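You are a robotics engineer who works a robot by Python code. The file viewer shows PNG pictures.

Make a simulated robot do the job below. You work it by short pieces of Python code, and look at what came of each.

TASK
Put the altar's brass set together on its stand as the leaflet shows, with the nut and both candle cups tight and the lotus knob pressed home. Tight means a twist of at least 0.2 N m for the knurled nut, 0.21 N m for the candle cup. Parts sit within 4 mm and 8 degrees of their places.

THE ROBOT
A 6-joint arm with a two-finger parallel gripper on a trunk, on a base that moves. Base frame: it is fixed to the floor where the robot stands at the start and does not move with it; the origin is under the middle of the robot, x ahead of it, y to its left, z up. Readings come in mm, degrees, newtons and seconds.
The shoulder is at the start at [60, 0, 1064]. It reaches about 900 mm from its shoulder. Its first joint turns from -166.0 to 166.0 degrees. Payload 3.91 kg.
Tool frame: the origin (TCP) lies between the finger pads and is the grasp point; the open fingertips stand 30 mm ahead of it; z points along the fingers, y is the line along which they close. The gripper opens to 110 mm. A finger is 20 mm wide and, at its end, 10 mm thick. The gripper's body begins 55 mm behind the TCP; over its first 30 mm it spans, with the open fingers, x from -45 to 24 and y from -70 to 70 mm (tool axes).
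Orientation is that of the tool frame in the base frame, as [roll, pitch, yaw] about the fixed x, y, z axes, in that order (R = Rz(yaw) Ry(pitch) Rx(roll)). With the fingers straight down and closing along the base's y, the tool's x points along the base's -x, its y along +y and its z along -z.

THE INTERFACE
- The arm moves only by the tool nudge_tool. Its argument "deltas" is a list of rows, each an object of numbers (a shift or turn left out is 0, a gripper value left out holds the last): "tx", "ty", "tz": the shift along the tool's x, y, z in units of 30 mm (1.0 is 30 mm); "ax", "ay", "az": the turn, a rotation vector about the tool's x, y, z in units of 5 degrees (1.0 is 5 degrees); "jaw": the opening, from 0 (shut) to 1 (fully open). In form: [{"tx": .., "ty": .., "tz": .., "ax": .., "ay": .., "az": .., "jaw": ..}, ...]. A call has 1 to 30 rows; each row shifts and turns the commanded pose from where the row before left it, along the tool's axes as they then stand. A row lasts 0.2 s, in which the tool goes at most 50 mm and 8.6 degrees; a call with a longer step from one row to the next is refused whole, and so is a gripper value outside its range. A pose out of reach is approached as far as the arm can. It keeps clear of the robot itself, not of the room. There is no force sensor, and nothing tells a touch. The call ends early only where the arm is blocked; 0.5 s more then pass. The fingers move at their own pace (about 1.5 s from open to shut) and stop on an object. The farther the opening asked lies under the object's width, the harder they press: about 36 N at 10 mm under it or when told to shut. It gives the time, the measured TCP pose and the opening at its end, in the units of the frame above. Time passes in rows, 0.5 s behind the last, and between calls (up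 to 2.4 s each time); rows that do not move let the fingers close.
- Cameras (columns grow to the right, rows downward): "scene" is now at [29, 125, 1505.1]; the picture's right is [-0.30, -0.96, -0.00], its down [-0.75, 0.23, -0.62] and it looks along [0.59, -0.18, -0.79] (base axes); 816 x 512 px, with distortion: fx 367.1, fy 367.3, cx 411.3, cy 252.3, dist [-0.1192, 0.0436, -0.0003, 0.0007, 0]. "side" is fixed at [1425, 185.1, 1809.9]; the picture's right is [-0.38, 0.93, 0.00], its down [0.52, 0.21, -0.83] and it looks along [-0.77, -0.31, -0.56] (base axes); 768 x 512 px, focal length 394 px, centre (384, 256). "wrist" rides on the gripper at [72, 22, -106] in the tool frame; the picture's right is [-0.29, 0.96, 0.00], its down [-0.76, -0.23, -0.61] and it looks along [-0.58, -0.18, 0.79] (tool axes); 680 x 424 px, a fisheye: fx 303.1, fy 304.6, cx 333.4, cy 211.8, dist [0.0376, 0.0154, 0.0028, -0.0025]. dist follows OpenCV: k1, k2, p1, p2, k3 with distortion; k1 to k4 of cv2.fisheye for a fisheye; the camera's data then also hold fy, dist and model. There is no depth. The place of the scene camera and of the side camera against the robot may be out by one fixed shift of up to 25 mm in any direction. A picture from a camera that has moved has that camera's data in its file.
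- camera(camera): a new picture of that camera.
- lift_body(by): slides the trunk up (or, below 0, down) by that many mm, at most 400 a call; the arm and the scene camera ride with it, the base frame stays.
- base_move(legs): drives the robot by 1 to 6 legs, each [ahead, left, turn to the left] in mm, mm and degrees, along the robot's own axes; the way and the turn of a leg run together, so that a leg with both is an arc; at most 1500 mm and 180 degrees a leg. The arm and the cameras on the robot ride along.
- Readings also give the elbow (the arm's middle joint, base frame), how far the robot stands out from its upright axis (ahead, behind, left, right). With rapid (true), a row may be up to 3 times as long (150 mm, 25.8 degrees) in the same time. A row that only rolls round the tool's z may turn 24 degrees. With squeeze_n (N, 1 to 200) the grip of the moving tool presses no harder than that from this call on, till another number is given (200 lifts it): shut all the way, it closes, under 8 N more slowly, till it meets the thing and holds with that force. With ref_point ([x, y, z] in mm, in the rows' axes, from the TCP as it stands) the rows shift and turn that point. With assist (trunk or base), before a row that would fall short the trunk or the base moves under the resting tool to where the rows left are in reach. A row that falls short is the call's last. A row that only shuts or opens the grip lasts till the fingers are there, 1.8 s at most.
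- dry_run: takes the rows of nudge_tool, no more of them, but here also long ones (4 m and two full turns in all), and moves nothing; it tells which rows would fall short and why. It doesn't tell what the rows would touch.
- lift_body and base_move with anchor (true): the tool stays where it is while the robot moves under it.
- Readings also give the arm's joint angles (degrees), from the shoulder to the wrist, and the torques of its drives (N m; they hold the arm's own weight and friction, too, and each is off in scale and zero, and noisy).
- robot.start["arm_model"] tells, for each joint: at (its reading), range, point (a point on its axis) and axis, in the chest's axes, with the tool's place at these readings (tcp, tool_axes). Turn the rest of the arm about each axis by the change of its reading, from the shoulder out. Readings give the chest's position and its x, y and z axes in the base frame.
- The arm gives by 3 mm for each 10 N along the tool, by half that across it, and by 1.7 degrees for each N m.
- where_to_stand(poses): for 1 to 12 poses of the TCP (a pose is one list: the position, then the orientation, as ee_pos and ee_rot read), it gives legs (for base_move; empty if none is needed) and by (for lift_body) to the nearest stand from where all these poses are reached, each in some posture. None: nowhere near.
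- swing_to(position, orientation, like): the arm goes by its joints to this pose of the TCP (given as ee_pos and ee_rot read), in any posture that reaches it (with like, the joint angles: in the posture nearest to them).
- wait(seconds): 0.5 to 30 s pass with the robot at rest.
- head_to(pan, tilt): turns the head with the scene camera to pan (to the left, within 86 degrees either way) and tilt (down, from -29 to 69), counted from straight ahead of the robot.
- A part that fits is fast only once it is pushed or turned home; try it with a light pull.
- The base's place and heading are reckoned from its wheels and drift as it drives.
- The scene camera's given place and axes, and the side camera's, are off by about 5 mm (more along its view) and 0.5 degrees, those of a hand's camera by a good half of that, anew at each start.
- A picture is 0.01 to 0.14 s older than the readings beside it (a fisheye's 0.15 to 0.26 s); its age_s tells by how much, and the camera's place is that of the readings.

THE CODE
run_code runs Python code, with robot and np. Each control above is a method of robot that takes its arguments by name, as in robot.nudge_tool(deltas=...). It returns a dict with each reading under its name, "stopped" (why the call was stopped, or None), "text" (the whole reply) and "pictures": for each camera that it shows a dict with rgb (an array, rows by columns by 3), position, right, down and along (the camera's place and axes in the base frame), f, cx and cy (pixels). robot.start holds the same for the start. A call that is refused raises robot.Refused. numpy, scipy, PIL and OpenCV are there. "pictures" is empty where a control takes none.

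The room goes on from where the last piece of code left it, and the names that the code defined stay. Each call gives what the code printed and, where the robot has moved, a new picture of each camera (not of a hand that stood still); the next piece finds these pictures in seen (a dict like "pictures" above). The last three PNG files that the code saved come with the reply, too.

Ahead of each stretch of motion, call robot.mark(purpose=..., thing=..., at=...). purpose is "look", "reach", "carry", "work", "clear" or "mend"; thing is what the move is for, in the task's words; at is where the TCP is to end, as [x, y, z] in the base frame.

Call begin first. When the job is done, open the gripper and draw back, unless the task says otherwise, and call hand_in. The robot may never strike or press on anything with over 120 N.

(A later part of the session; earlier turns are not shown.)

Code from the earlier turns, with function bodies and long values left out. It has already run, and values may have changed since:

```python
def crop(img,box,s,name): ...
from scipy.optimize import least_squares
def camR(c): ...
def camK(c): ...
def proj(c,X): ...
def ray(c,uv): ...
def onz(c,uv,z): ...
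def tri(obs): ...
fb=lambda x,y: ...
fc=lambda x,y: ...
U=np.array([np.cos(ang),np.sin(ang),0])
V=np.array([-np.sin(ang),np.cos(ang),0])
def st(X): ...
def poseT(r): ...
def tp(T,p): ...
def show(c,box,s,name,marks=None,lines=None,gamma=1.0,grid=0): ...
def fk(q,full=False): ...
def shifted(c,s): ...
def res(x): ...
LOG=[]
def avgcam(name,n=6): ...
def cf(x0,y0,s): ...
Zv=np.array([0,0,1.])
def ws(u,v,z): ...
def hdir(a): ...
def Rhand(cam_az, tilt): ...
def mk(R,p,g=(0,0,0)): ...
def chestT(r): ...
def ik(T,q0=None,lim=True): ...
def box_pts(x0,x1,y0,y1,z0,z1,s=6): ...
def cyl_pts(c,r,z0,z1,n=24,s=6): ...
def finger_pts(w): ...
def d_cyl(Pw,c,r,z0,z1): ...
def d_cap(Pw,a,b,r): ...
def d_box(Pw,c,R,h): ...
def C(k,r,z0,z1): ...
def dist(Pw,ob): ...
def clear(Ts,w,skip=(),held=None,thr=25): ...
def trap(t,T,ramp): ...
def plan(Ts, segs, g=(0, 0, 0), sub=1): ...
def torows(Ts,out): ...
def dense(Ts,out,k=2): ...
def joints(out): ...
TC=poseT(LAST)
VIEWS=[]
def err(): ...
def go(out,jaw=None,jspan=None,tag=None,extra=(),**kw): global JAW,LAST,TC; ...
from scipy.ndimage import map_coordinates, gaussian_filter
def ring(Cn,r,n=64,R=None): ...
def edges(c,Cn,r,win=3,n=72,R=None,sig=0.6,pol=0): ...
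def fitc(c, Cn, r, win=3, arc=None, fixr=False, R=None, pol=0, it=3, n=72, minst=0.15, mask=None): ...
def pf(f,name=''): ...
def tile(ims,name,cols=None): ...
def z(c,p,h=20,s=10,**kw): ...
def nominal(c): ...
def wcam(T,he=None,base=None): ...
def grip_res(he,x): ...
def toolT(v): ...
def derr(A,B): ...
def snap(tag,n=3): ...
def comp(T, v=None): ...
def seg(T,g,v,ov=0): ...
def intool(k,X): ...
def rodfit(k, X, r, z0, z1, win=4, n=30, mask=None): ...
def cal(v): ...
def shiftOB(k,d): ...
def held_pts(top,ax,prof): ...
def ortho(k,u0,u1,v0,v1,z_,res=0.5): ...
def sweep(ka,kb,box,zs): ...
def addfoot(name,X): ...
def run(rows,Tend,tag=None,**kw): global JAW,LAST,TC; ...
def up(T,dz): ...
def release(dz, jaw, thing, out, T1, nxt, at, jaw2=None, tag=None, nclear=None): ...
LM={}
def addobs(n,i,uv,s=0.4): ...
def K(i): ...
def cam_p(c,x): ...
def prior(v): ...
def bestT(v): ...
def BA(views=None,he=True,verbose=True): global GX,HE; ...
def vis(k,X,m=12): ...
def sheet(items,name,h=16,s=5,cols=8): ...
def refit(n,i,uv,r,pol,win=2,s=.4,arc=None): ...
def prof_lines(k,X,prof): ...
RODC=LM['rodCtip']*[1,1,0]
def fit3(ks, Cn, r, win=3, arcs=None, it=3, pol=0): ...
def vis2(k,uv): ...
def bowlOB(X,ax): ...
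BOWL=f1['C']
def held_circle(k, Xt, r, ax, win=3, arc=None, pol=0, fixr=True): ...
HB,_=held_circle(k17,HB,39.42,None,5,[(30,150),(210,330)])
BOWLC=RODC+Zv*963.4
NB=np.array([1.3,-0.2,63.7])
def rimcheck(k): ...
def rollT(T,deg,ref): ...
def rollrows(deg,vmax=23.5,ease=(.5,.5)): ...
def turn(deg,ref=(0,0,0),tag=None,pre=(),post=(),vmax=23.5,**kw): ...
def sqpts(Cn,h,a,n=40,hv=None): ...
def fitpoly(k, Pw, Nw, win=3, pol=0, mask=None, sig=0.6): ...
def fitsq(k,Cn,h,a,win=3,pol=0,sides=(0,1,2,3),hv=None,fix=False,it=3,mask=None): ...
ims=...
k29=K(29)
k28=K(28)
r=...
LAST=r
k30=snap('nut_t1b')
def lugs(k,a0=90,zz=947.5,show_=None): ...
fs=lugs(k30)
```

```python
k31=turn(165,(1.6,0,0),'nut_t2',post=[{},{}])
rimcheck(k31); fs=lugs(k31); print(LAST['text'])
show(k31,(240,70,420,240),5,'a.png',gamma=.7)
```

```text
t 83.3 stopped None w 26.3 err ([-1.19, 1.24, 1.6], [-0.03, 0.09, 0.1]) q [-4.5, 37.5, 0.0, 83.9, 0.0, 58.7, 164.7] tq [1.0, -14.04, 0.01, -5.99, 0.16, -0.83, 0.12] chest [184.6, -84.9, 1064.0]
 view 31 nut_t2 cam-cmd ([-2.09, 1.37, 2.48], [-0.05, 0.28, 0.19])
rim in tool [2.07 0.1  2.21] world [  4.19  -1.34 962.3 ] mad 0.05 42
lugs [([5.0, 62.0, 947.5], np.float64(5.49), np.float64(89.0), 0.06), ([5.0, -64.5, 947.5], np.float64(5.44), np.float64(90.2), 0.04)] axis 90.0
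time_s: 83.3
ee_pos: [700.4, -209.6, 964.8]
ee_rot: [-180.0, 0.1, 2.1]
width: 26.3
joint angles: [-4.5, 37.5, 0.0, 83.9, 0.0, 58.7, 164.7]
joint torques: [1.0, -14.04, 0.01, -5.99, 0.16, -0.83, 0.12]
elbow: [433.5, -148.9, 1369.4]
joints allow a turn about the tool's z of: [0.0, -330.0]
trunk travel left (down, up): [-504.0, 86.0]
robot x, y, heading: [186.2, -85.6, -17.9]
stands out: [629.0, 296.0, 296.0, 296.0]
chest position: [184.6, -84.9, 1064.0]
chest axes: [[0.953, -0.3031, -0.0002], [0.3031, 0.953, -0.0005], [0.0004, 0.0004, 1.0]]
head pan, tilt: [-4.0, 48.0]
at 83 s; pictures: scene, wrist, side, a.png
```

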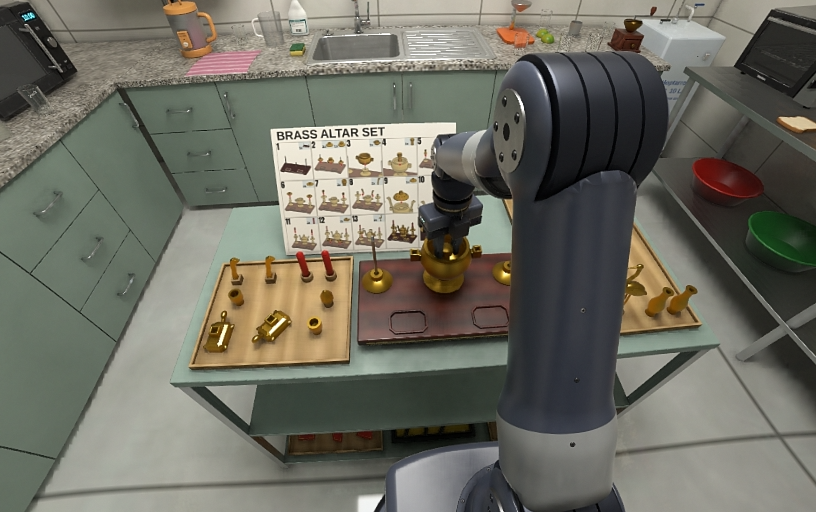

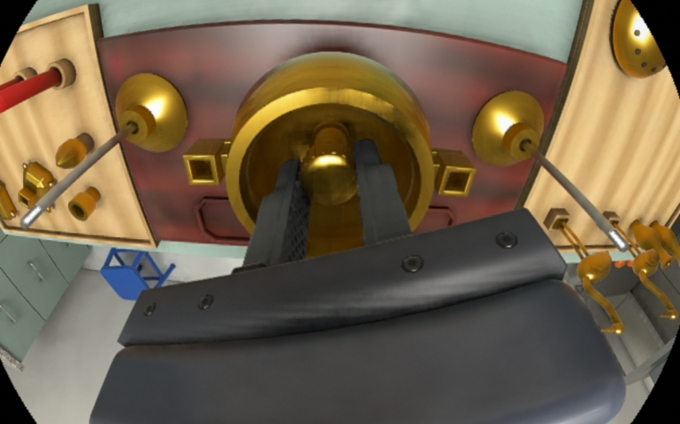

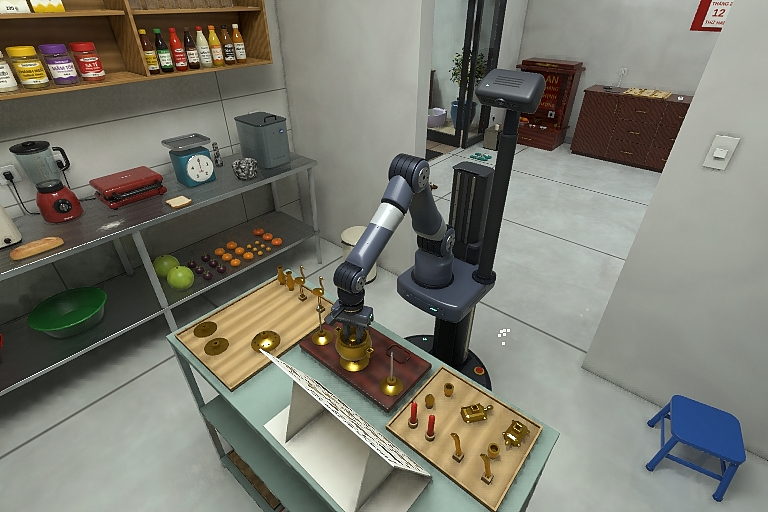

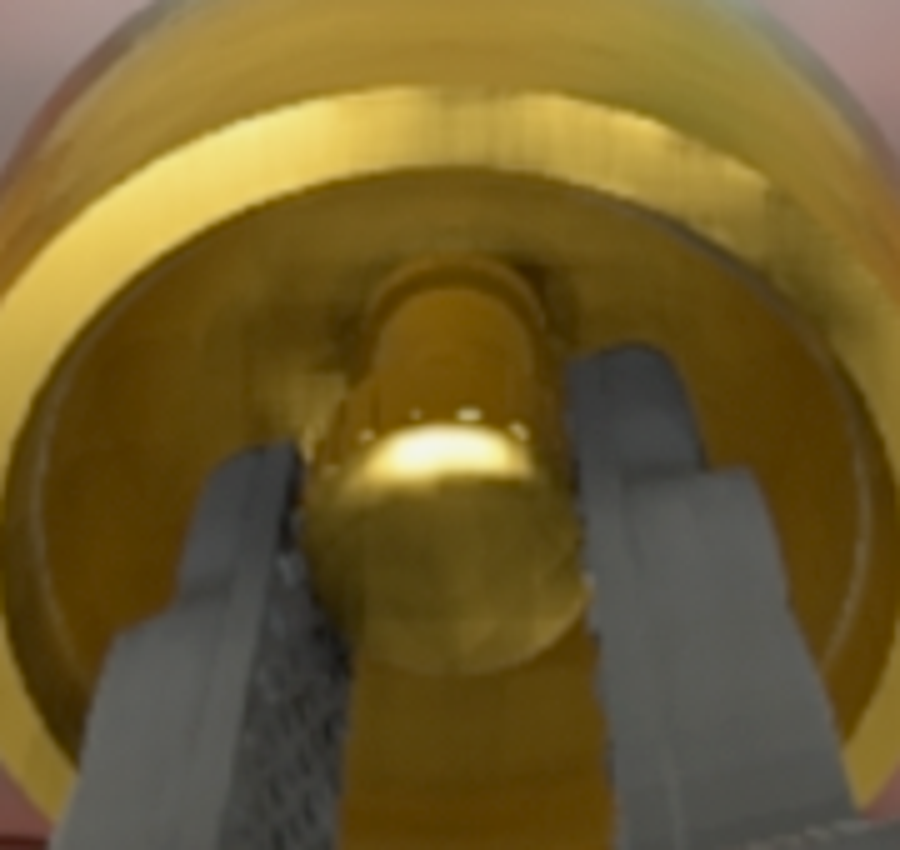

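```python
def shiftT(T,dw): A=T.copy();A[:3,3]+=dw;return A
T1=shiftT(TC,TC[:3,:3]@[1.7,0,0]-U*0.4+Zv*1.2)
rows=[{'jaw':35/110}]+torows(TC,[T1])+rollrows(-330)+[{},{'jaw':0}]
k32=run(rows,rollT(T1,-330,(0,0,0)),'nut_regrip',squeeze_n=17)
rimcheck(k32)
f2=fitc(k32,tp(k32['T'],NB-[1.7,0,0])[0],10.7,win=3,arc=[(200,340)],fixr=True);pf(f2,'flange')
T1=up(TC,-0.8)
k33=run(torows(TC,[T1])+rollrows(165)+[{},{}],rollT(T1,165,(0,0,0)),'nut_t3')
rimcheck(k33); fs=lugs(k33)
tile([z(k,(331,160),50,6,gamma=.6,grid=0) for k in(k32,k33)],'a.png',2)
```

```text
t 88.6 stopped None w 26.4 err ([-1.03, 0.68, -1.0], [0.03, 0.2, 0.3]) q [-4.5, 37.9, 0.0, 83.4, 0.0, 58.9, -165.4] tq [1.75, -15.84, 0.05, -5.21, -0.05, 0.14, 0.04] chest [185.0, -85.0, 1064.0]
 view 32 nut_regrip cam-cmd ([-0.7, 1.86, -1.46], [0.02, 0.36, 0.27])
rim in tool [-0.5   0.32  1.23] world [  3.21  -1.61 963.03] mad 0.04 41
flange uv [331.76, 140.73] st [2.25, -0.89, 900.55] r 10.70 mad 0.07 n 24
t 91.2 stopped None w 26.4 err ([-2.01, 1.41, -0.4], [0.2, 0.02, 0.1]) q [-4.5, 37.8, 0.0, 83.7, 0.3, 58.5, -0.5] tq [1.65, -14.91, -0.13, -6.24, -0.22, -0.16, 0.13] chest [184.8, -84.9, 1064.0]
 view 33 nut_t3 cam-cmd ([-1.84, 2.05, 0.25], [0.1, -0.06, 0.13])
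rim in tool [0.4  0.38 0.91] world [  2.85  -0.83 963.07] mad 0.04 40
lugs [([2.6, 62.6, 947.5], np.float64(5.79), np.float64(90.9), 0.1), ([2.6, -64.3, 947.5], np.float64(5.61), np.float64(90.1), 0.06)] axis 90.0
at 91 s; pictures: scene, wrist, side, a.png
```

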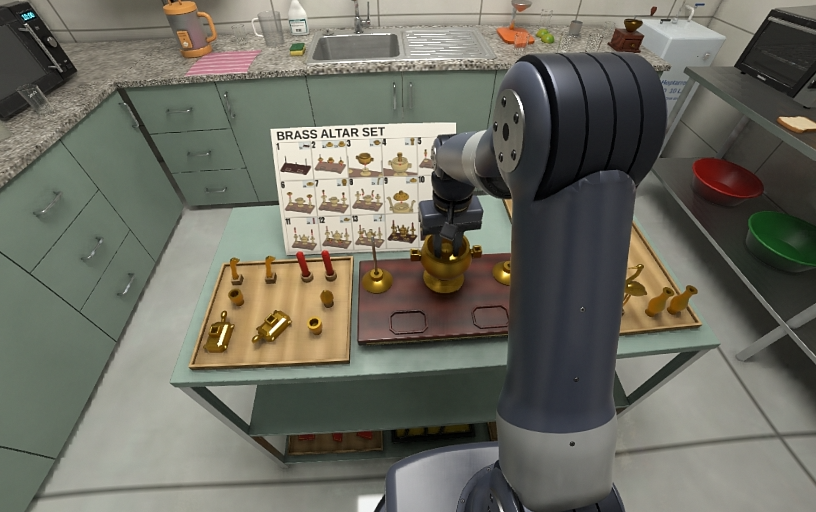

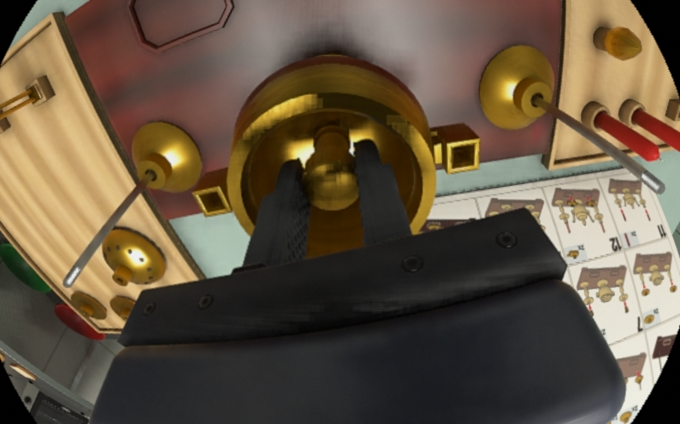

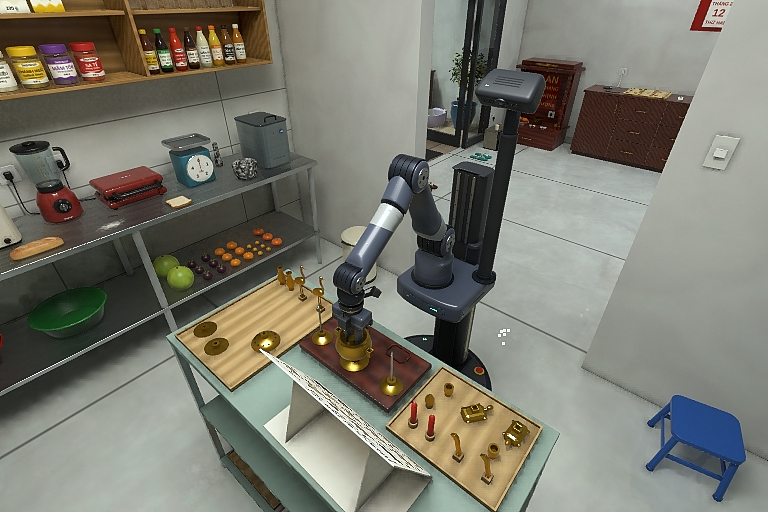

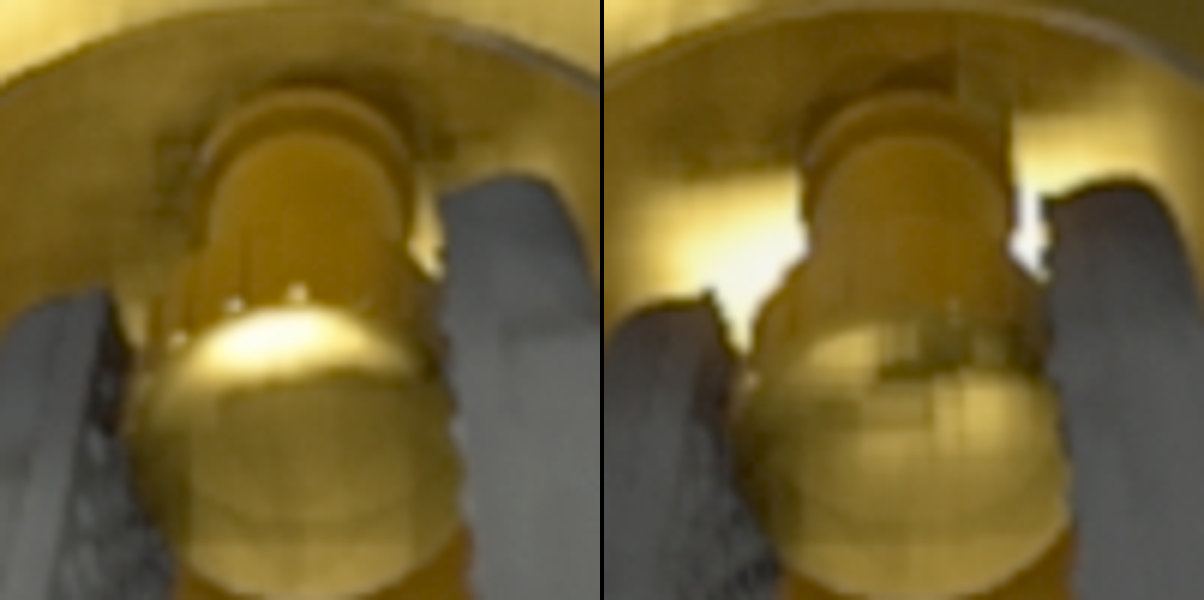

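```python
k34=turn(165,(0,0,0),'nut_t4',post=[{},{}])
rimcheck(k34); fs=lugs(k34)
tile([z(k,(331,160),50,6,gamma=.6,grid=0) for k in(k32,k34)],'a.png',2)
```

```text
t 93.5 stopped None w 26.4 err ([-1.12, 0.96, -0.8], [0.16, -0.15, 0.2]) q [-4.5, 37.8, 0.0, 83.8, 0.2, 58.3, 164.5] tq [2.47, -15.32, 0.11, -5.01, -0.52, 0.3, 0.12] chest [185.2, -84.8, 1064.0]
 view 34 nut_t4 cam-cmd ([-1.2, 2.93, 0.61], [0.07, 0.01, 0.17])
rim in tool [-0.4   0.05  0.09] world [  3.28  -1.26 963.87] mad 0.05 43
lugs [([3.2, 62.8, 947.5], np.float64(5.52), np.float64(89.4), 0.06), ([3.3, -65.3, 947.5], np.float64(5.41), np.float64(90.0), 0.06)] axis 90.0
at 94 s; pictures: scene, wrist, side, a.png
```

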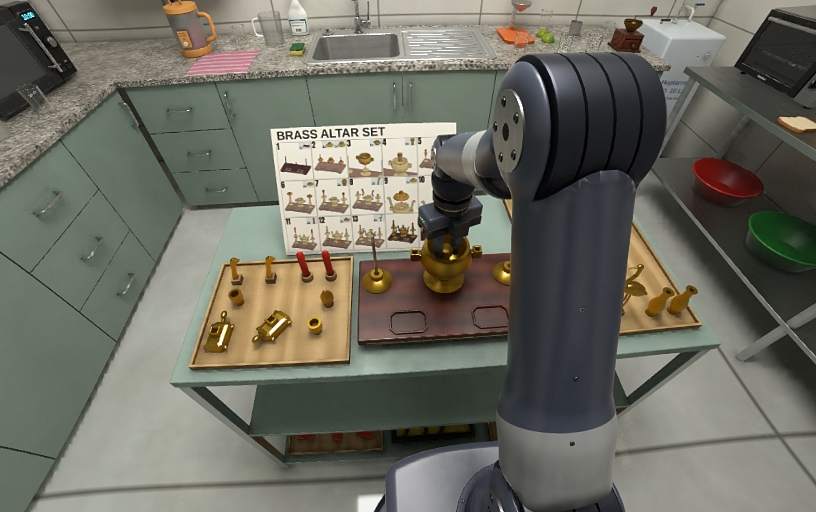

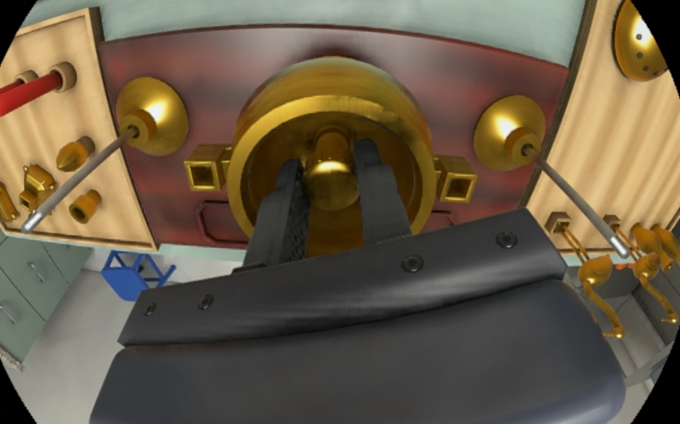

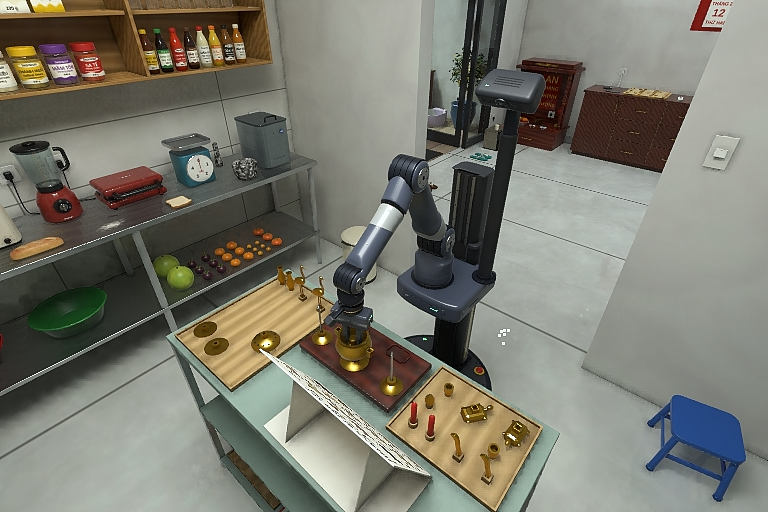

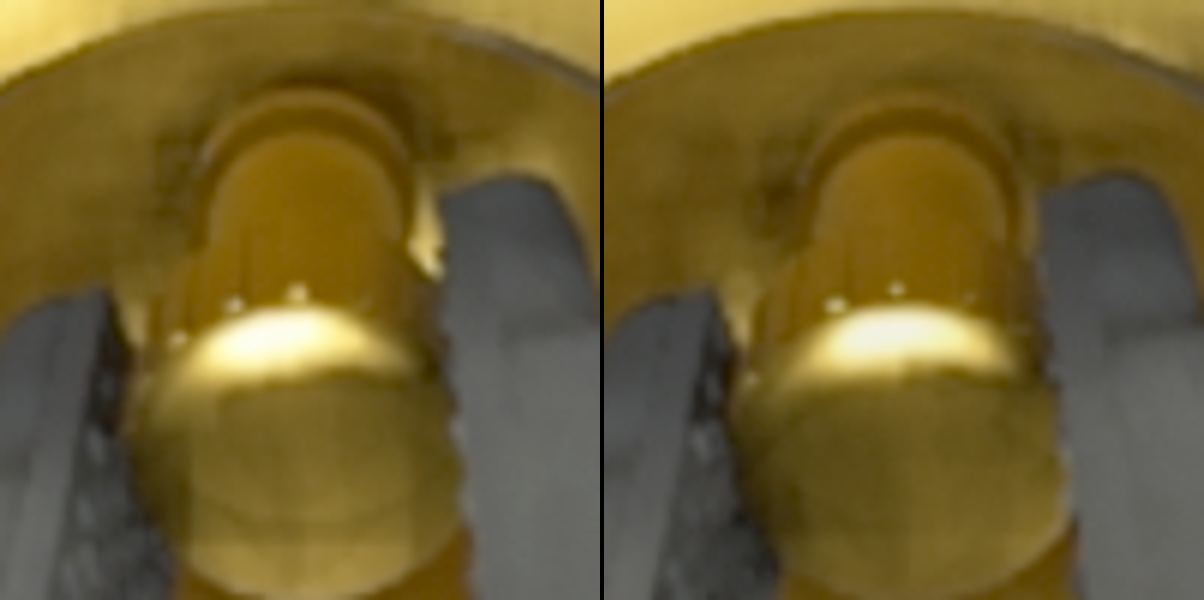

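```python
T1=shiftT(TC,V*0.35-Zv*0.2)
rows=[{'jaw':35/110}]+torows(TC,[T1])+rollrows(-330)+[{},{'jaw':0}]
k35=run(rows,rollT(T1,-330,(0,0,0)),'nut_regrip2',squeeze_n=17)
rimcheck(k35)
T1=up(TC,-0.8)
k36=run(torows(TC,[T1])+rollrows(110)+[{},{}],rollT(T1,110,(0,0,0)),'nut_t5')
rimcheck(k36)
tile([z(k,(331,160),50,6,gamma=.6,grid=0) for k in(k35,k36)],'a.png',2)
```

```text
t 98.7 stopped None w 26.4 err ([-2.13, 1.13, 0.6], [0.13, 0.18, 0.3]) q [-4.5, 37.8, 0.0, 83.8, 0.1, 58.4, -165.5] tq [1.28, -15.1, -0.06, -5.62, -0.06, 0.2, 0.07] chest [185.0, -85.0, 1064.0]
 view 35 nut_regrip2 cam-cmd ([-2.39, 0.59, -0.7], [0.09, 0.13, 0.31])
rim in tool [0.3 0.3 0.1] world [  3.38  -1.56 963.68] mad 0.04 43
t 100.6 stopped None w 26.4 err ([-1.78, 1.34, 1.0], [0.04, -0.14, 0.2]) q [-4.6, 37.8, 0.0, 83.9, 0.1, 58.2, -55.3] tq [1.51, -15.2, 0.09, -4.74, -0.15, 0.24, 0.05] chest [185.0, -85.0, 1064.0]
 view 36 nut_t5 cam-cmd ([-1.85, 1.38, 0.16], [0.18, -0.31, 0.24])
rim in tool [ 0.88  0.6  -0.16] world [  2.38  -1.46 963.42] mad 0.07 41
at 101 s; pictures: scene, wrist, side, a.png
```

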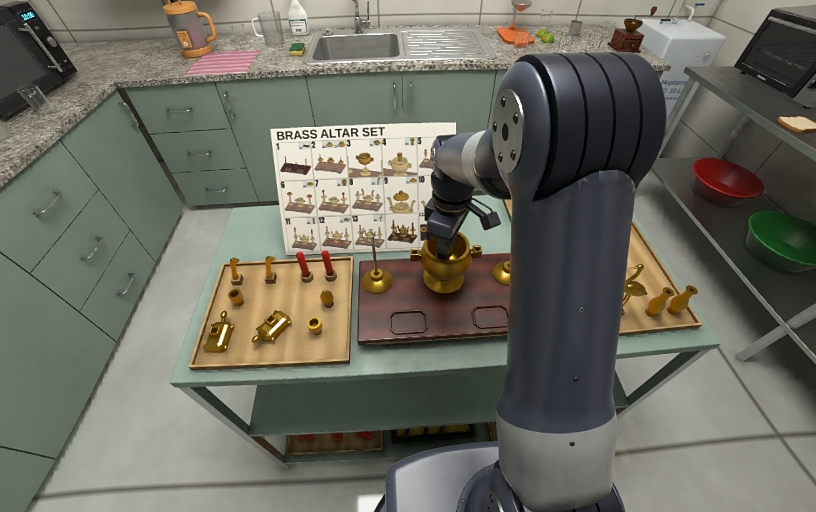

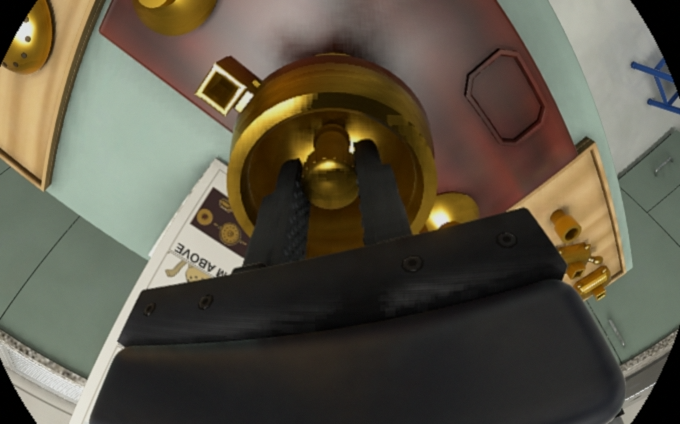

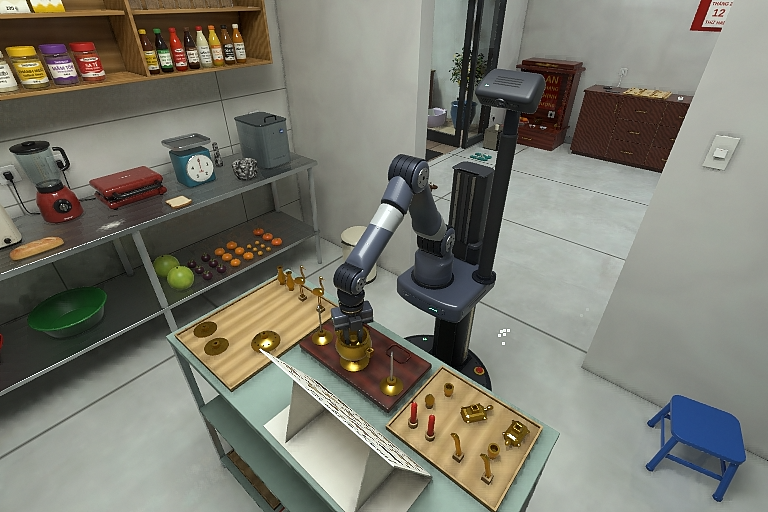

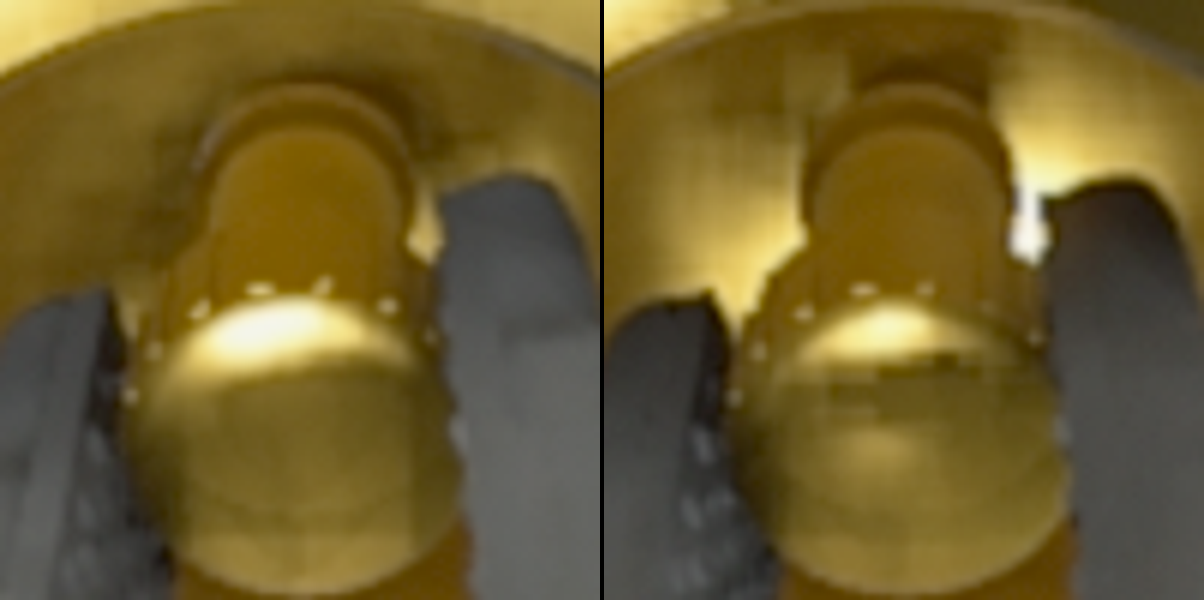

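```python
ks=[k35,k36]
for j in range(2):
    k=turn(110,(0,0,0),'nut_t%d'%(6+j),post=[{},{}]); rimcheck(k); ks.append(k)
    if abs(LAST['joint torques'][6]-0.1)>0.13: break
tile([z(k,(331,160),50,5,gamma=.6,grid=0) for k in ks],'a.png',2)
```

```text
t 102.4 stopped None w 26.4 err ([-1.32, -0.4, 0.5], [-0.14, 0.01, 0.1]) q [-4.6, 37.9, 0.0, 83.8, -0.1, 58.3, 54.8] tq [-0.72, -14.9, 0.14, -5.21, 0.36, 0.2, 0.15] chest [185.0, -85.2, 1064.0]
 view 37 nut_t6 cam-cmd ([-1.98, 2.02, -0.3], [-0.23, -0.04, 0.24])
rim in tool [ 1.03 -0.06 -0.59] world [  2.7   -0.49 963.64] mad 0.06 42
t 104.1 stopped None w 26.4 err ([-1.76, -0.33, 0.1], [0.06, 0.13, 0.2]) q [-4.6, 37.9, 0.0, 83.8, 0.1, 58.3, 164.7] tq [0.02, -16.52, 0.05, -6.07, 0.37, 0.17, 0.09] chest [185.1, -85.3, 1063.9]
 view 38 nut_t7 cam-cmd ([-2.1, 1.9, 0.01], [0.16, 0.25, 0.21])
rim in tool [ 0.25  0.09 -0.87] world [  3.55  -1.25 963.9 ] mad 0.04 43
at 104 s; pictures: scene, wrist, side, a.png
```

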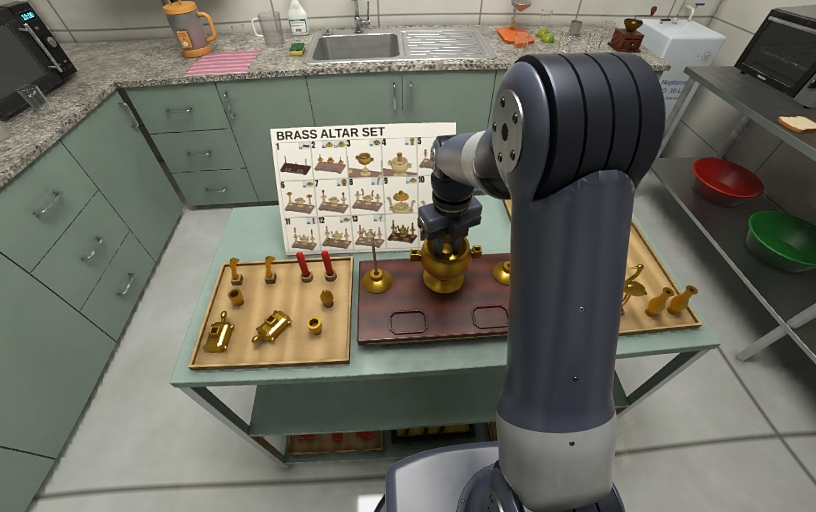

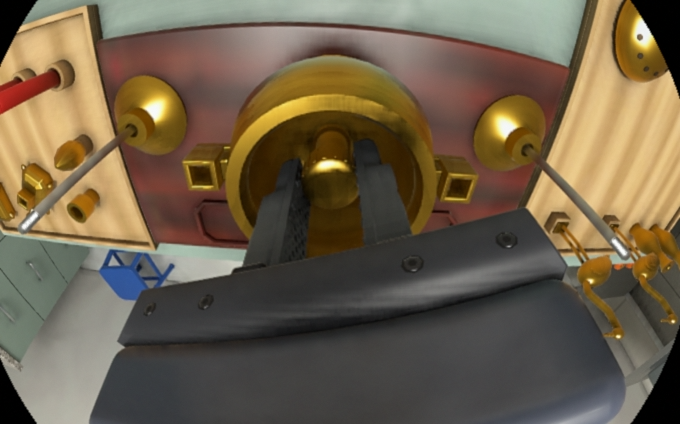

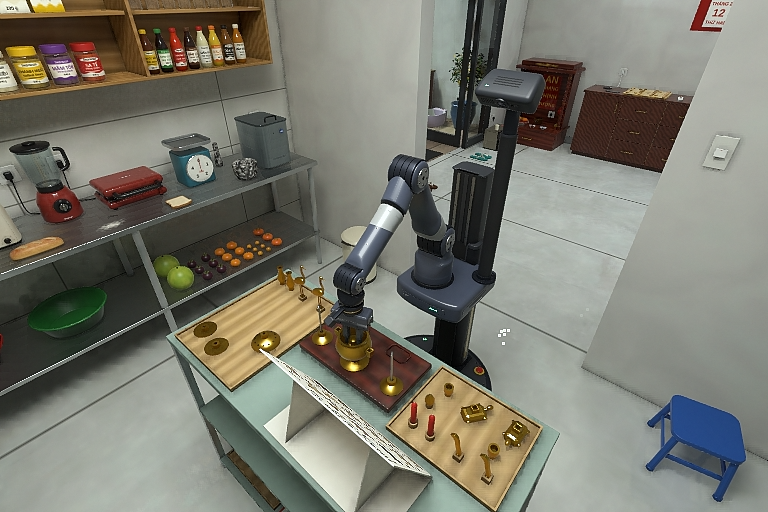

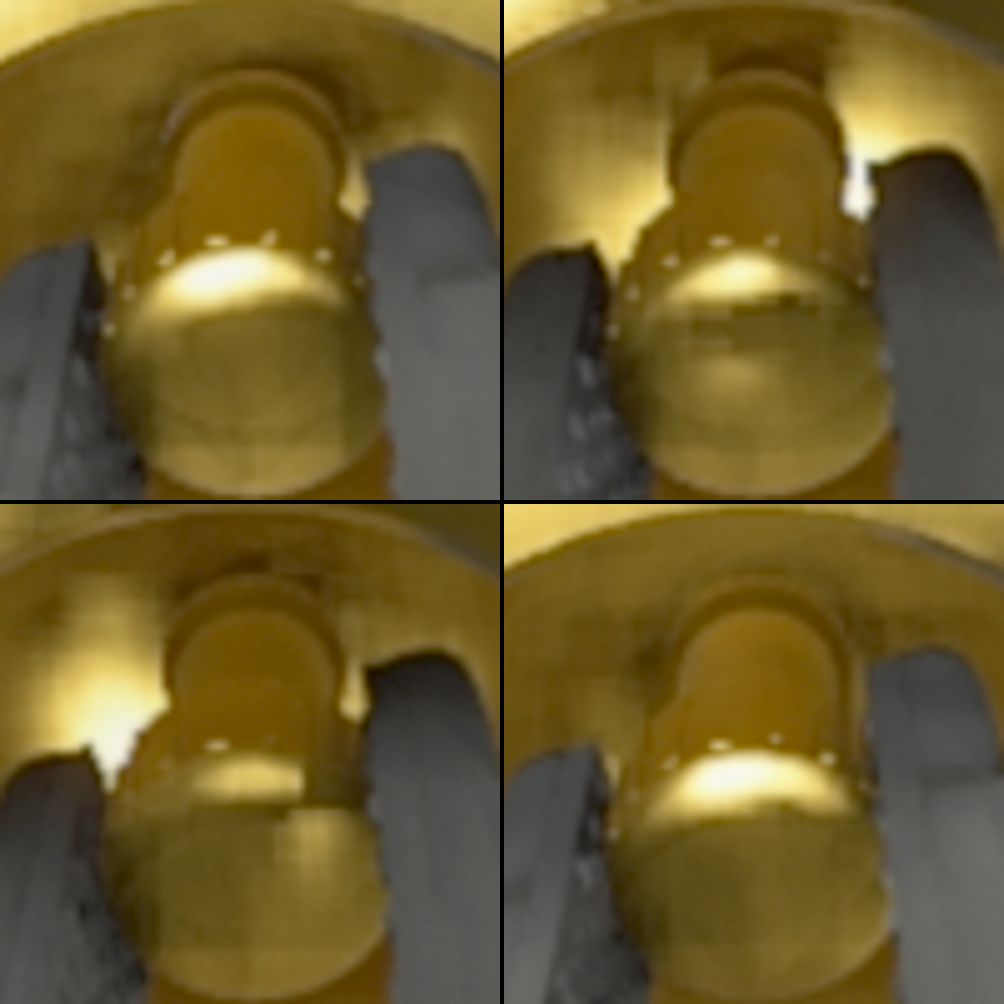

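```python
T1=shiftT(TC,-V*0.2-Zv*0.2)
rows=[{'jaw':35/110}]+torows(TC,[T1])+rollrows(-330)+[{},{'jaw':0}]
k=run(rows,rollT(T1,-330,(0,0,0)),'nut_regrip3',squeeze_n=17); ks=[k]
rimcheck(k)
T1=up(TC,-0.7)
k=run(torows(TC,[T1])+rollrows(110)+[{},{}],rollT(T1,110,(0,0,0)),'nut_t8');rimcheck(k);ks.append(k)
for j in range(2):
    if abs(LAST['joint torques'][6]-0.1)>0.13: break
    k=turn(110,(0,0,0),'nut_t%d'%(9+j),post=[{},{}]); rimcheck(k); ks.append(k)
tile([z(k,(331,160),50,5,gamma=.6,grid=0) for k in ks],'a.png',2)
```

```text
t 109.4 stopped None w 26.4 err ([-1.6, 0.97, -0.2], [0.07, 0.39, 0.2]) q [-4.5, 38.0, 0.0, 83.7, 0.1, 58.5, -165.5] tq [1.19, -16.89, -0.08, -5.81, -0.17, 0.09, 0.18] chest [185.2, -85.1, 1063.9]
 view 39 nut_regrip3 cam-cmd ([-1.61, 1.26, -0.58], [0.02, 0.34, 0.31])
rim in tool [-0.08  0.38 -1.53] world [  3.3   -1.66 964.16] mad 0.05 42
t 111.3 stopped None w 26.4 err ([-1.69, 0.94, 0.2], [0.0, 0.0, -0.0]) q [-4.6, 38.0, 0.0, 83.8, 0.1, 58.2, -55.3] tq [1.5, -16.19, -0.03, -5.76, -0.19, 0.51, 0.11] chest [185.2, -85.1, 1063.9]
 view 40 nut_t8 cam-cmd ([-1.33, 1.82, 0.61], [0.14, 0.02, 0.11])
rim in tool [ 0.51  0.61 -1.59] world [  2.69  -1.32 963.88] mad 0.04 41
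t 113.0 stopped None w 26.4 err ([-0.8, 1.44, -0.2], [0.14, -0.01, 0.4]) q [-4.5, 38.0, 0.0, 84.0, 0.2, 58.0, 54.5] tq [1.41, -16.74, -0.02, -5.9, -0.18, 0.09, 0.06] chest [185.2, -85.0, 1063.9]
 view 41 nut_t9 cam-cmd ([-2.17, 0.7, 0.71], [0.02, -0.07, 0.19])
rim in tool [ 0.68 -0.04 -2.02] world [  3.02  -0.83 964.24] mad 0.06 39
t 114.7 stopped None w 26.4 err ([-0.71, 1.47, -0.6], [-0.02, -0.22, 0.5]) q [-4.6, 38.0, 0.0, 84.0, 0.0, 57.9, 164.7] tq [1.41, -16.51, 0.16, -6.03, -0.23, 0.25, 0.15] chest [185.2, -85.1, 1063.9]
 view 42 nut_t10 cam-cmd ([-0.72, 3.14, -0.49], [-0.02, 0.09, 0.32])
rim in tool [-0.03  0.16 -2.55] world [  3.86  -0.93 964.41] mad 0.04 42
at 115 s; pictures: scene, wrist, side, a.png
```

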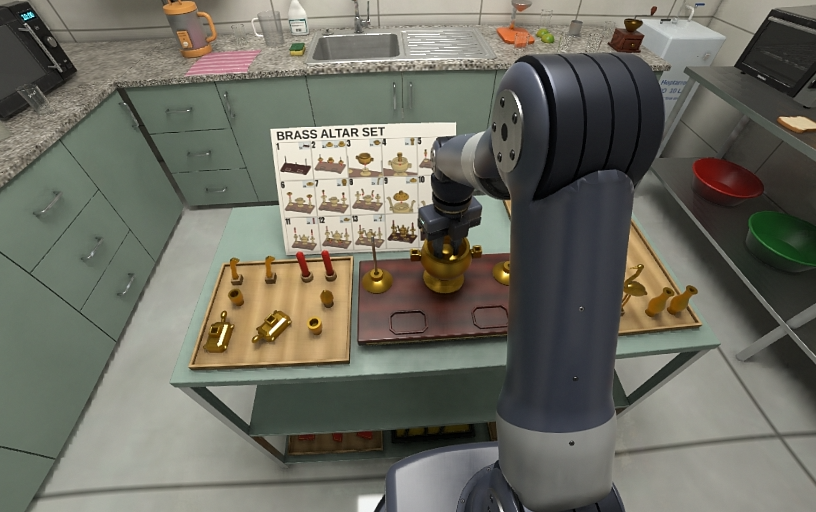

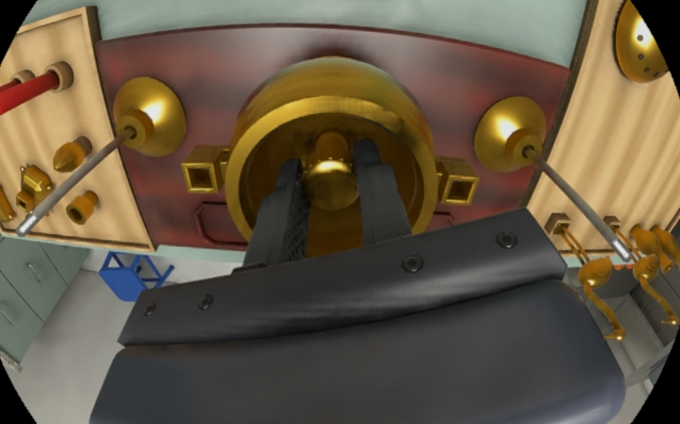

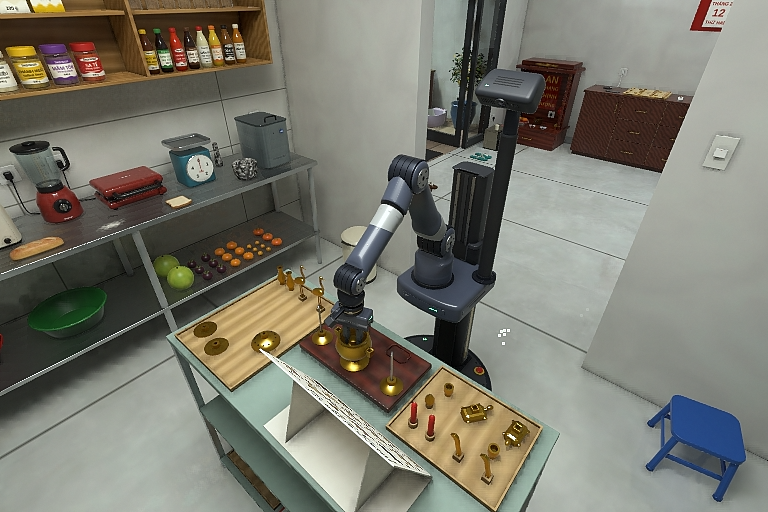

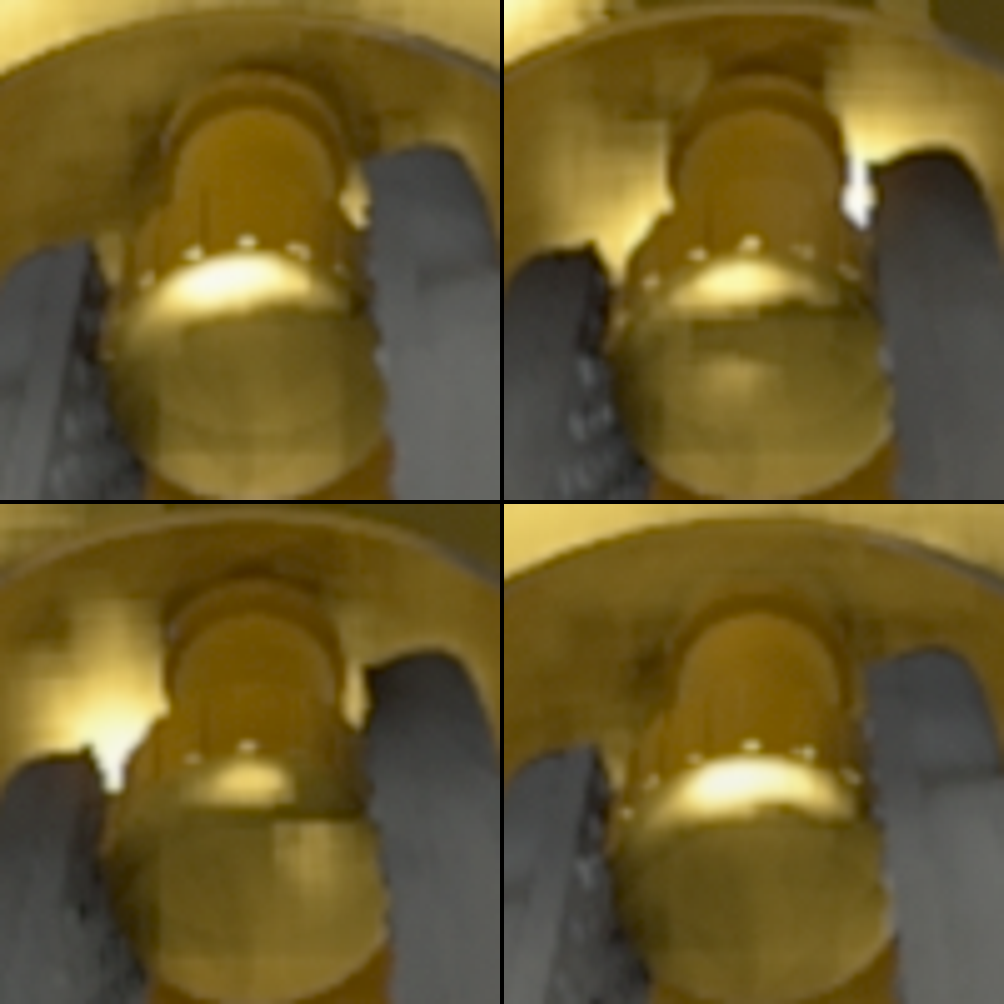

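```python
def axis_z(k,Cn,uv):
    d=ray(k,uv)[0]; o=k['position']; t=((Cn-o)[:2]@d[:2])/(d[:2]@d[:2]); return (o+d*t)[2]
for i in [27,28,30,31,32,33,34,35,36,37,38,39,40,41,42]:
    k=K(i); fr=fitc(k,BOWLC,39.42,win=5,arc=[(170,20)]); Cn=k['position']+(fr['C']-k['position'])*39.42/fr['r']
    g=Cn-Zv*(60 if i<32 else 63); f2=fitc(k,g,10.7,win=3,arc=[(200,340)],fixr=True)
    f1=fitc(k,Cn-Zv*(12 if i<32 else 15),13.4,win=4,arc=[(50,130)],fixr=True)
    print(i,VIEWS[i]['tag'],'flange below rim %.2f'%(Cn[2]-axis_z(k,Cn,f2['uv'])),'top below rim %.2f'%(Cn[2]-axis_z(k,Cn,f1['uv'])),f2['uv'].round(1),f1['uv'].round(1))
for i in(16,17,18):
    k=K(i); X=BOWL if i==16 else tp(k['T'],HB)[0]; fr=fitc(k,X,39.42,win=4,arc=[(30,150),(210,330)]); Cn=k['position']+(fr['C']-k['position'])*39.42/fr['r']
    fh=fitc(k,Cn-Zv*62,4.1,win=3); print(i,'floor below rim',Cn[2]-axis_z(k,Cn,fh['uv']))
```

```text
27 nut_on3 flange below rim 58.22 top below rim 7.25 [331.3 137.1] [329.5 182.2]
28 nut_press flange below rim 58.38 top below rim 7.71 [331.  136.8] [329.8 181.8]
30 nut_t1b flange below rim 57.51 top below rim 14.13 [330.5 136.4] [328.7 173.5]
31 nut_t2 flange below rim 56.90 top below rim 9.22 [331.8 138.5] [330.4 181.4]
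32 nut_regrip flange below rim 59.90 top below rim 17.98 [331.8 140.7] [329. 177.]
33 nut_t3 flange below rim 58.19 top below rim 15.90 [331.  141.2] [330.3 178.2]
34 nut_t4 flange below rim 60.88 top below rim 10.13 [332.5 141.3] [330.1 187.3]
35 nut_regrip2 flange below rim 60.54 top below rim 8.92 [331.8 140. ] [341.5 186.9]
36 nut_t5 flange below rim 59.21 top below rim 17.13 [331.3 140. ] [331.4 176.9]
37 nut_t6 flange below rim 59.69 top below rim 9.86 [331.1 140.1] [331.3 185.9]
38 nut_t7 flange below rim 61.21 top below rim 11.12 [332.4 140.4] [330.6 186. ]
39 nut_regrip3 flange below rim 61.51 top below rim 11.08 [331.7 140.7] [330.8 187.3]
40 nut_t8 flange below rim 60.21 top below rim 10.37 [331.6 141.1] [331.  187.1]
41 nut_t9 flange below rim 60.66 top below rim 11.10 [331.1 141.3] [331.2 186.9]
42 nut_t10 flange below rim 60.58 top below rim 12.62 [332.7 142.8] [331.  186.8]
16 floor below rim 61.91736007961549
17 floor below rim 61.853784769650815
18 floor below rim 63.89424940541119
at 115 s; pictures: none, as the robot has not moved
```

```python
def stroke(name,dz0=-0.2,dz=-0.7,chunks=(110,110,110),open_=35,sq=17,back=-330,dw=0,check=rimcheck,c0=(331,160)):
    T1=shiftT(TC,Zv*dz0+dw)
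    rows=[{'jaw':open_/110}]+torows(TC,[T1])+rollrows(back)+[{},{'jaw':0}]
    k=run(rows,rollT(T1,back,(0,0,0)),name+'_regrip',squeeze_n=sq); ks=[k]; check(k)
    for j,a in enumerate(chunks):
        T1=up(TC,dz) if j==0 else TC
        k=run((torows(TC,[T1]) if j==0 else [])+rollrows(a)+[{},{}],rollT(T1,a,(0,0,0)),name+'_t'); check(k); ks.append(k)
        if abs(LAST['joint torques'][6]-0.11)>0.13: break
    tile([z(k,c0,50,5,gamma=.6,grid=0) for k in ks],'a.png',2); return ks
ks=stroke('nut5')
```

```text
t 120.0 stopped None w 26.4 err ([-0.58, 1.41, 0.2], [0.03, 0.2, 0.2]) q [-4.5, 38.1, 0.0, 83.7, 0.2, 58.4, -165.4] tq [1.21, -16.67, 0.09, -5.95, -0.2, 0.17, 0.17] chest [185.2, -85.0, 1063.9]
 view 43 nut5_regrip cam-cmd ([-2.08, 1.96, 0.39], [0.11, 0.28, 0.2])
rim in tool [-0.19  0.28 -2.  ] world [  3.33  -1.29 964.04] mad 0.04 40
t 122.0 stopped None w 26.4 err ([-0.77, 1.35, 0.5], [0.05, 0.09, 0.2]) q [-4.5, 38.1, 0.0, 83.8, 0.1, 58.1, -55.4] tq [1.91, -14.87, 0.03, -6.22, -0.2, -0.29, 0.19] chest [184.9, -85.0, 1064.0]
 view 44 nut5_t cam-cmd ([-1.95, 1.7, -0.28], [0.14, 0.01, 0.17])
rim in tool [ 0.5   0.65 -2.25] world [  2.73  -1.24 963.5 ] mad 0.07 41
t 123.7 stopped None w 26.2 err ([-1.79, 0.91, -1.3], [-0.12, 0.29, 0.4]) q [-4.6, 38.3, 0.0, 83.6, -0.1, 58.4, 54.6] tq [1.38, -17.41, 0.05, -5.85, -0.01, 0.23, 0.3] chest [185.1, -85.1, 1063.9]
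 view 45 nut5_t cam-cmd ([-2.35, 3.43, 0.05], [-0.31, 0.45, 0.5])
rim in tool [ 0.71 -0.28 -2.98] world [  2.57  -0.46 963.9 ] mad 0.07 41
at 124 s; pictures: scene, wrist, side, a.png
```

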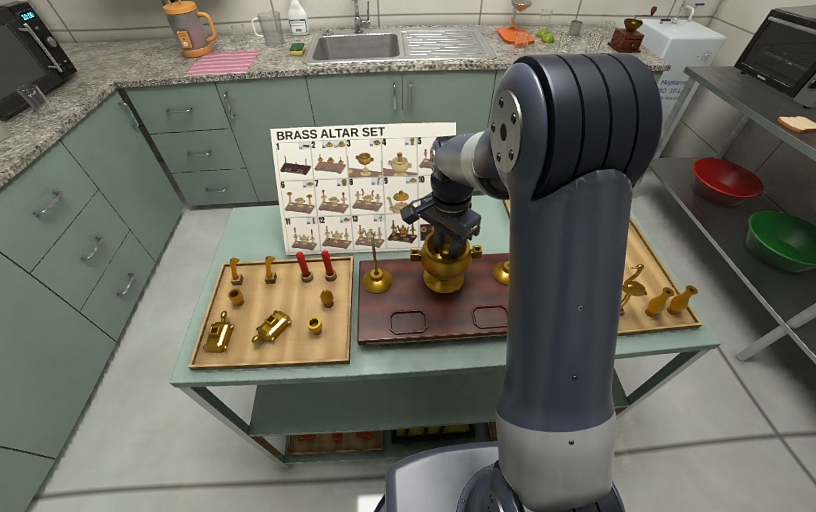

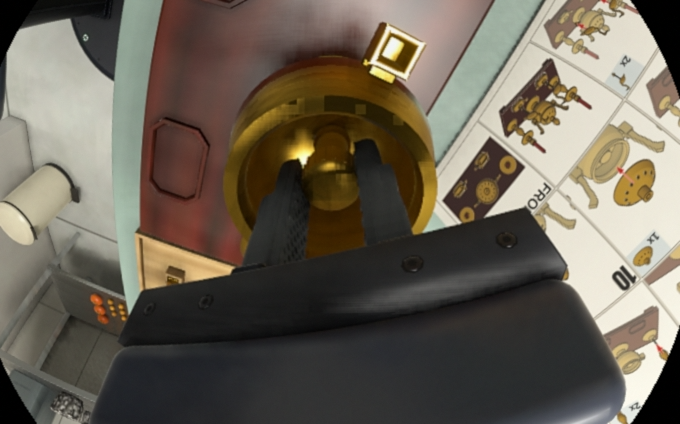

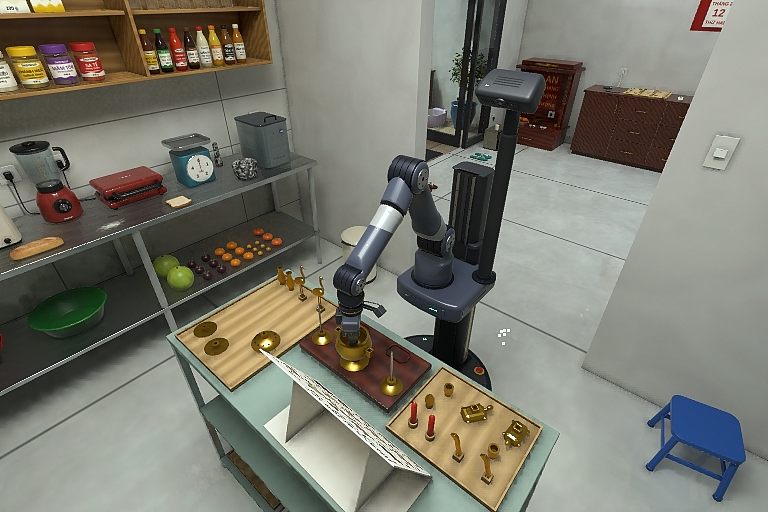

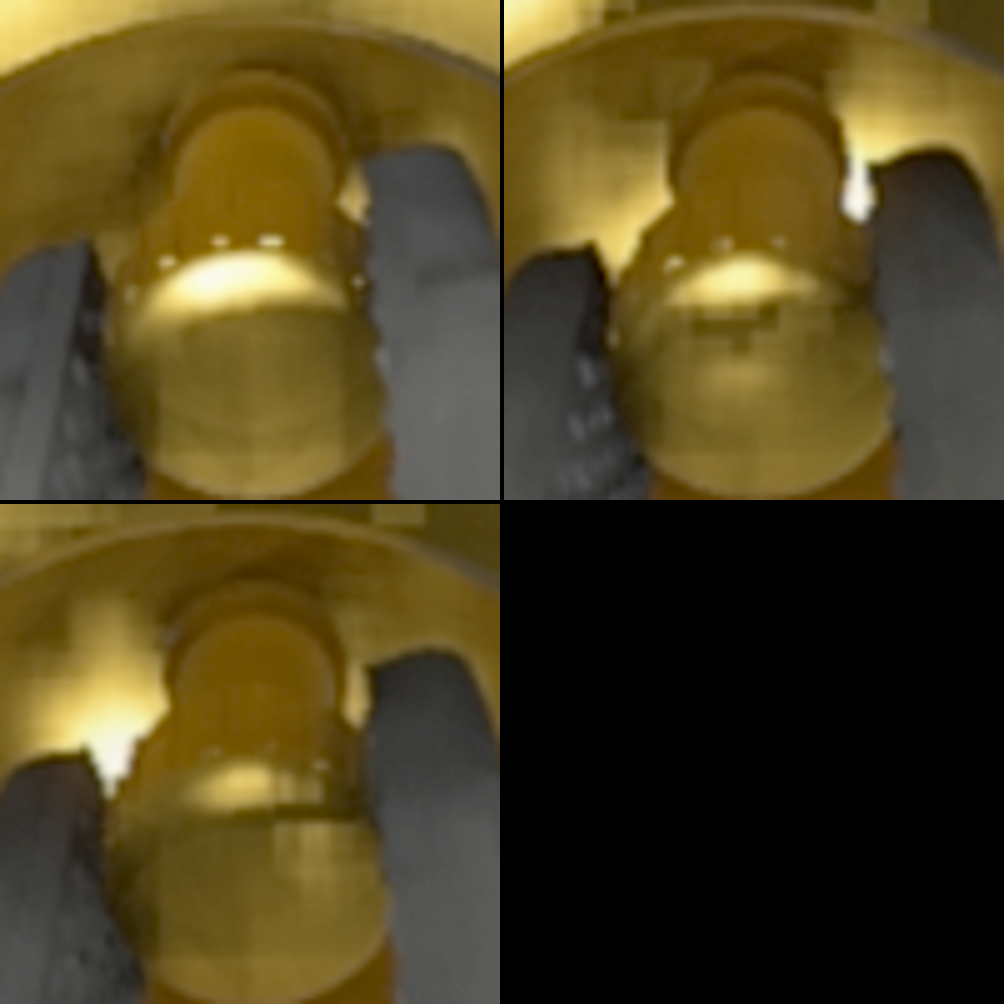

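```python
def tq7(n=4):
    global LAST
    v=[LAST['joint torques'][6]]
    for i in range(n-1): v.append(robot.wait(seconds=.5)['joint torques'][6])
    print('J7',v,'mean %.3f'%np.mean(v)); return np.mean(v)
base=[l[1]['joint torques'][6] for l in LOG[:-2]]; print('baseline',np.mean(base),np.std(base))
f=fitsq(ks[-1],RODC+V*63.6+Zv*947.5,5.7,90,win=4,pol=1); print(st(f['C']),f['a'])
rows=[{'jaw':0},{},{'az':1.0},{'az':1.6},{'az':1.6},{'az':1.0},{}]
k=run(rows,rollT(TC,26,(0,0,0)),'nut_tight',squeeze_n=34); rimcheck(k)
f=fitsq(k,RODC+V*63.6+Zv*947.5,5.7,90,win=4,pol=1); print(st(f['C']),f['a'])
tile([z(x,(331,160),50,5,gamma=.6,grid=0) for x in (ks[-1],k)],'a.png',2)
```

```text
baseline 0.11043478260869566 0.03712238992371576
[  2.88  63.2  947.5 ] 90.04864959718402
t 125.3 stopped None w 25.4 err ([-1.76, 0.5, -1.2], [-0.02, 0.1, 0.8]) q [-4.5, 38.1, 0.0, 83.8, 0.1, 58.1, 80.1] tq [1.59, -17.11, -0.1, -5.66, 0.28, 0.21, 0.55] chest [185.1, -85.1, 1063.9]
 view 46 nut_tight cam-cmd ([-1.02, 1.77, -1.03], [-0.05, 0.13, 0.67])
rim in tool [ 0.82 -0.22 -2.89] world [  3.12  -0.56 963.6 ] mad 0.04 39
[  5.01  63.15 947.5 ] 88.99638800579561
at 125 s; pictures: scene, wrist, side, a.png
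```

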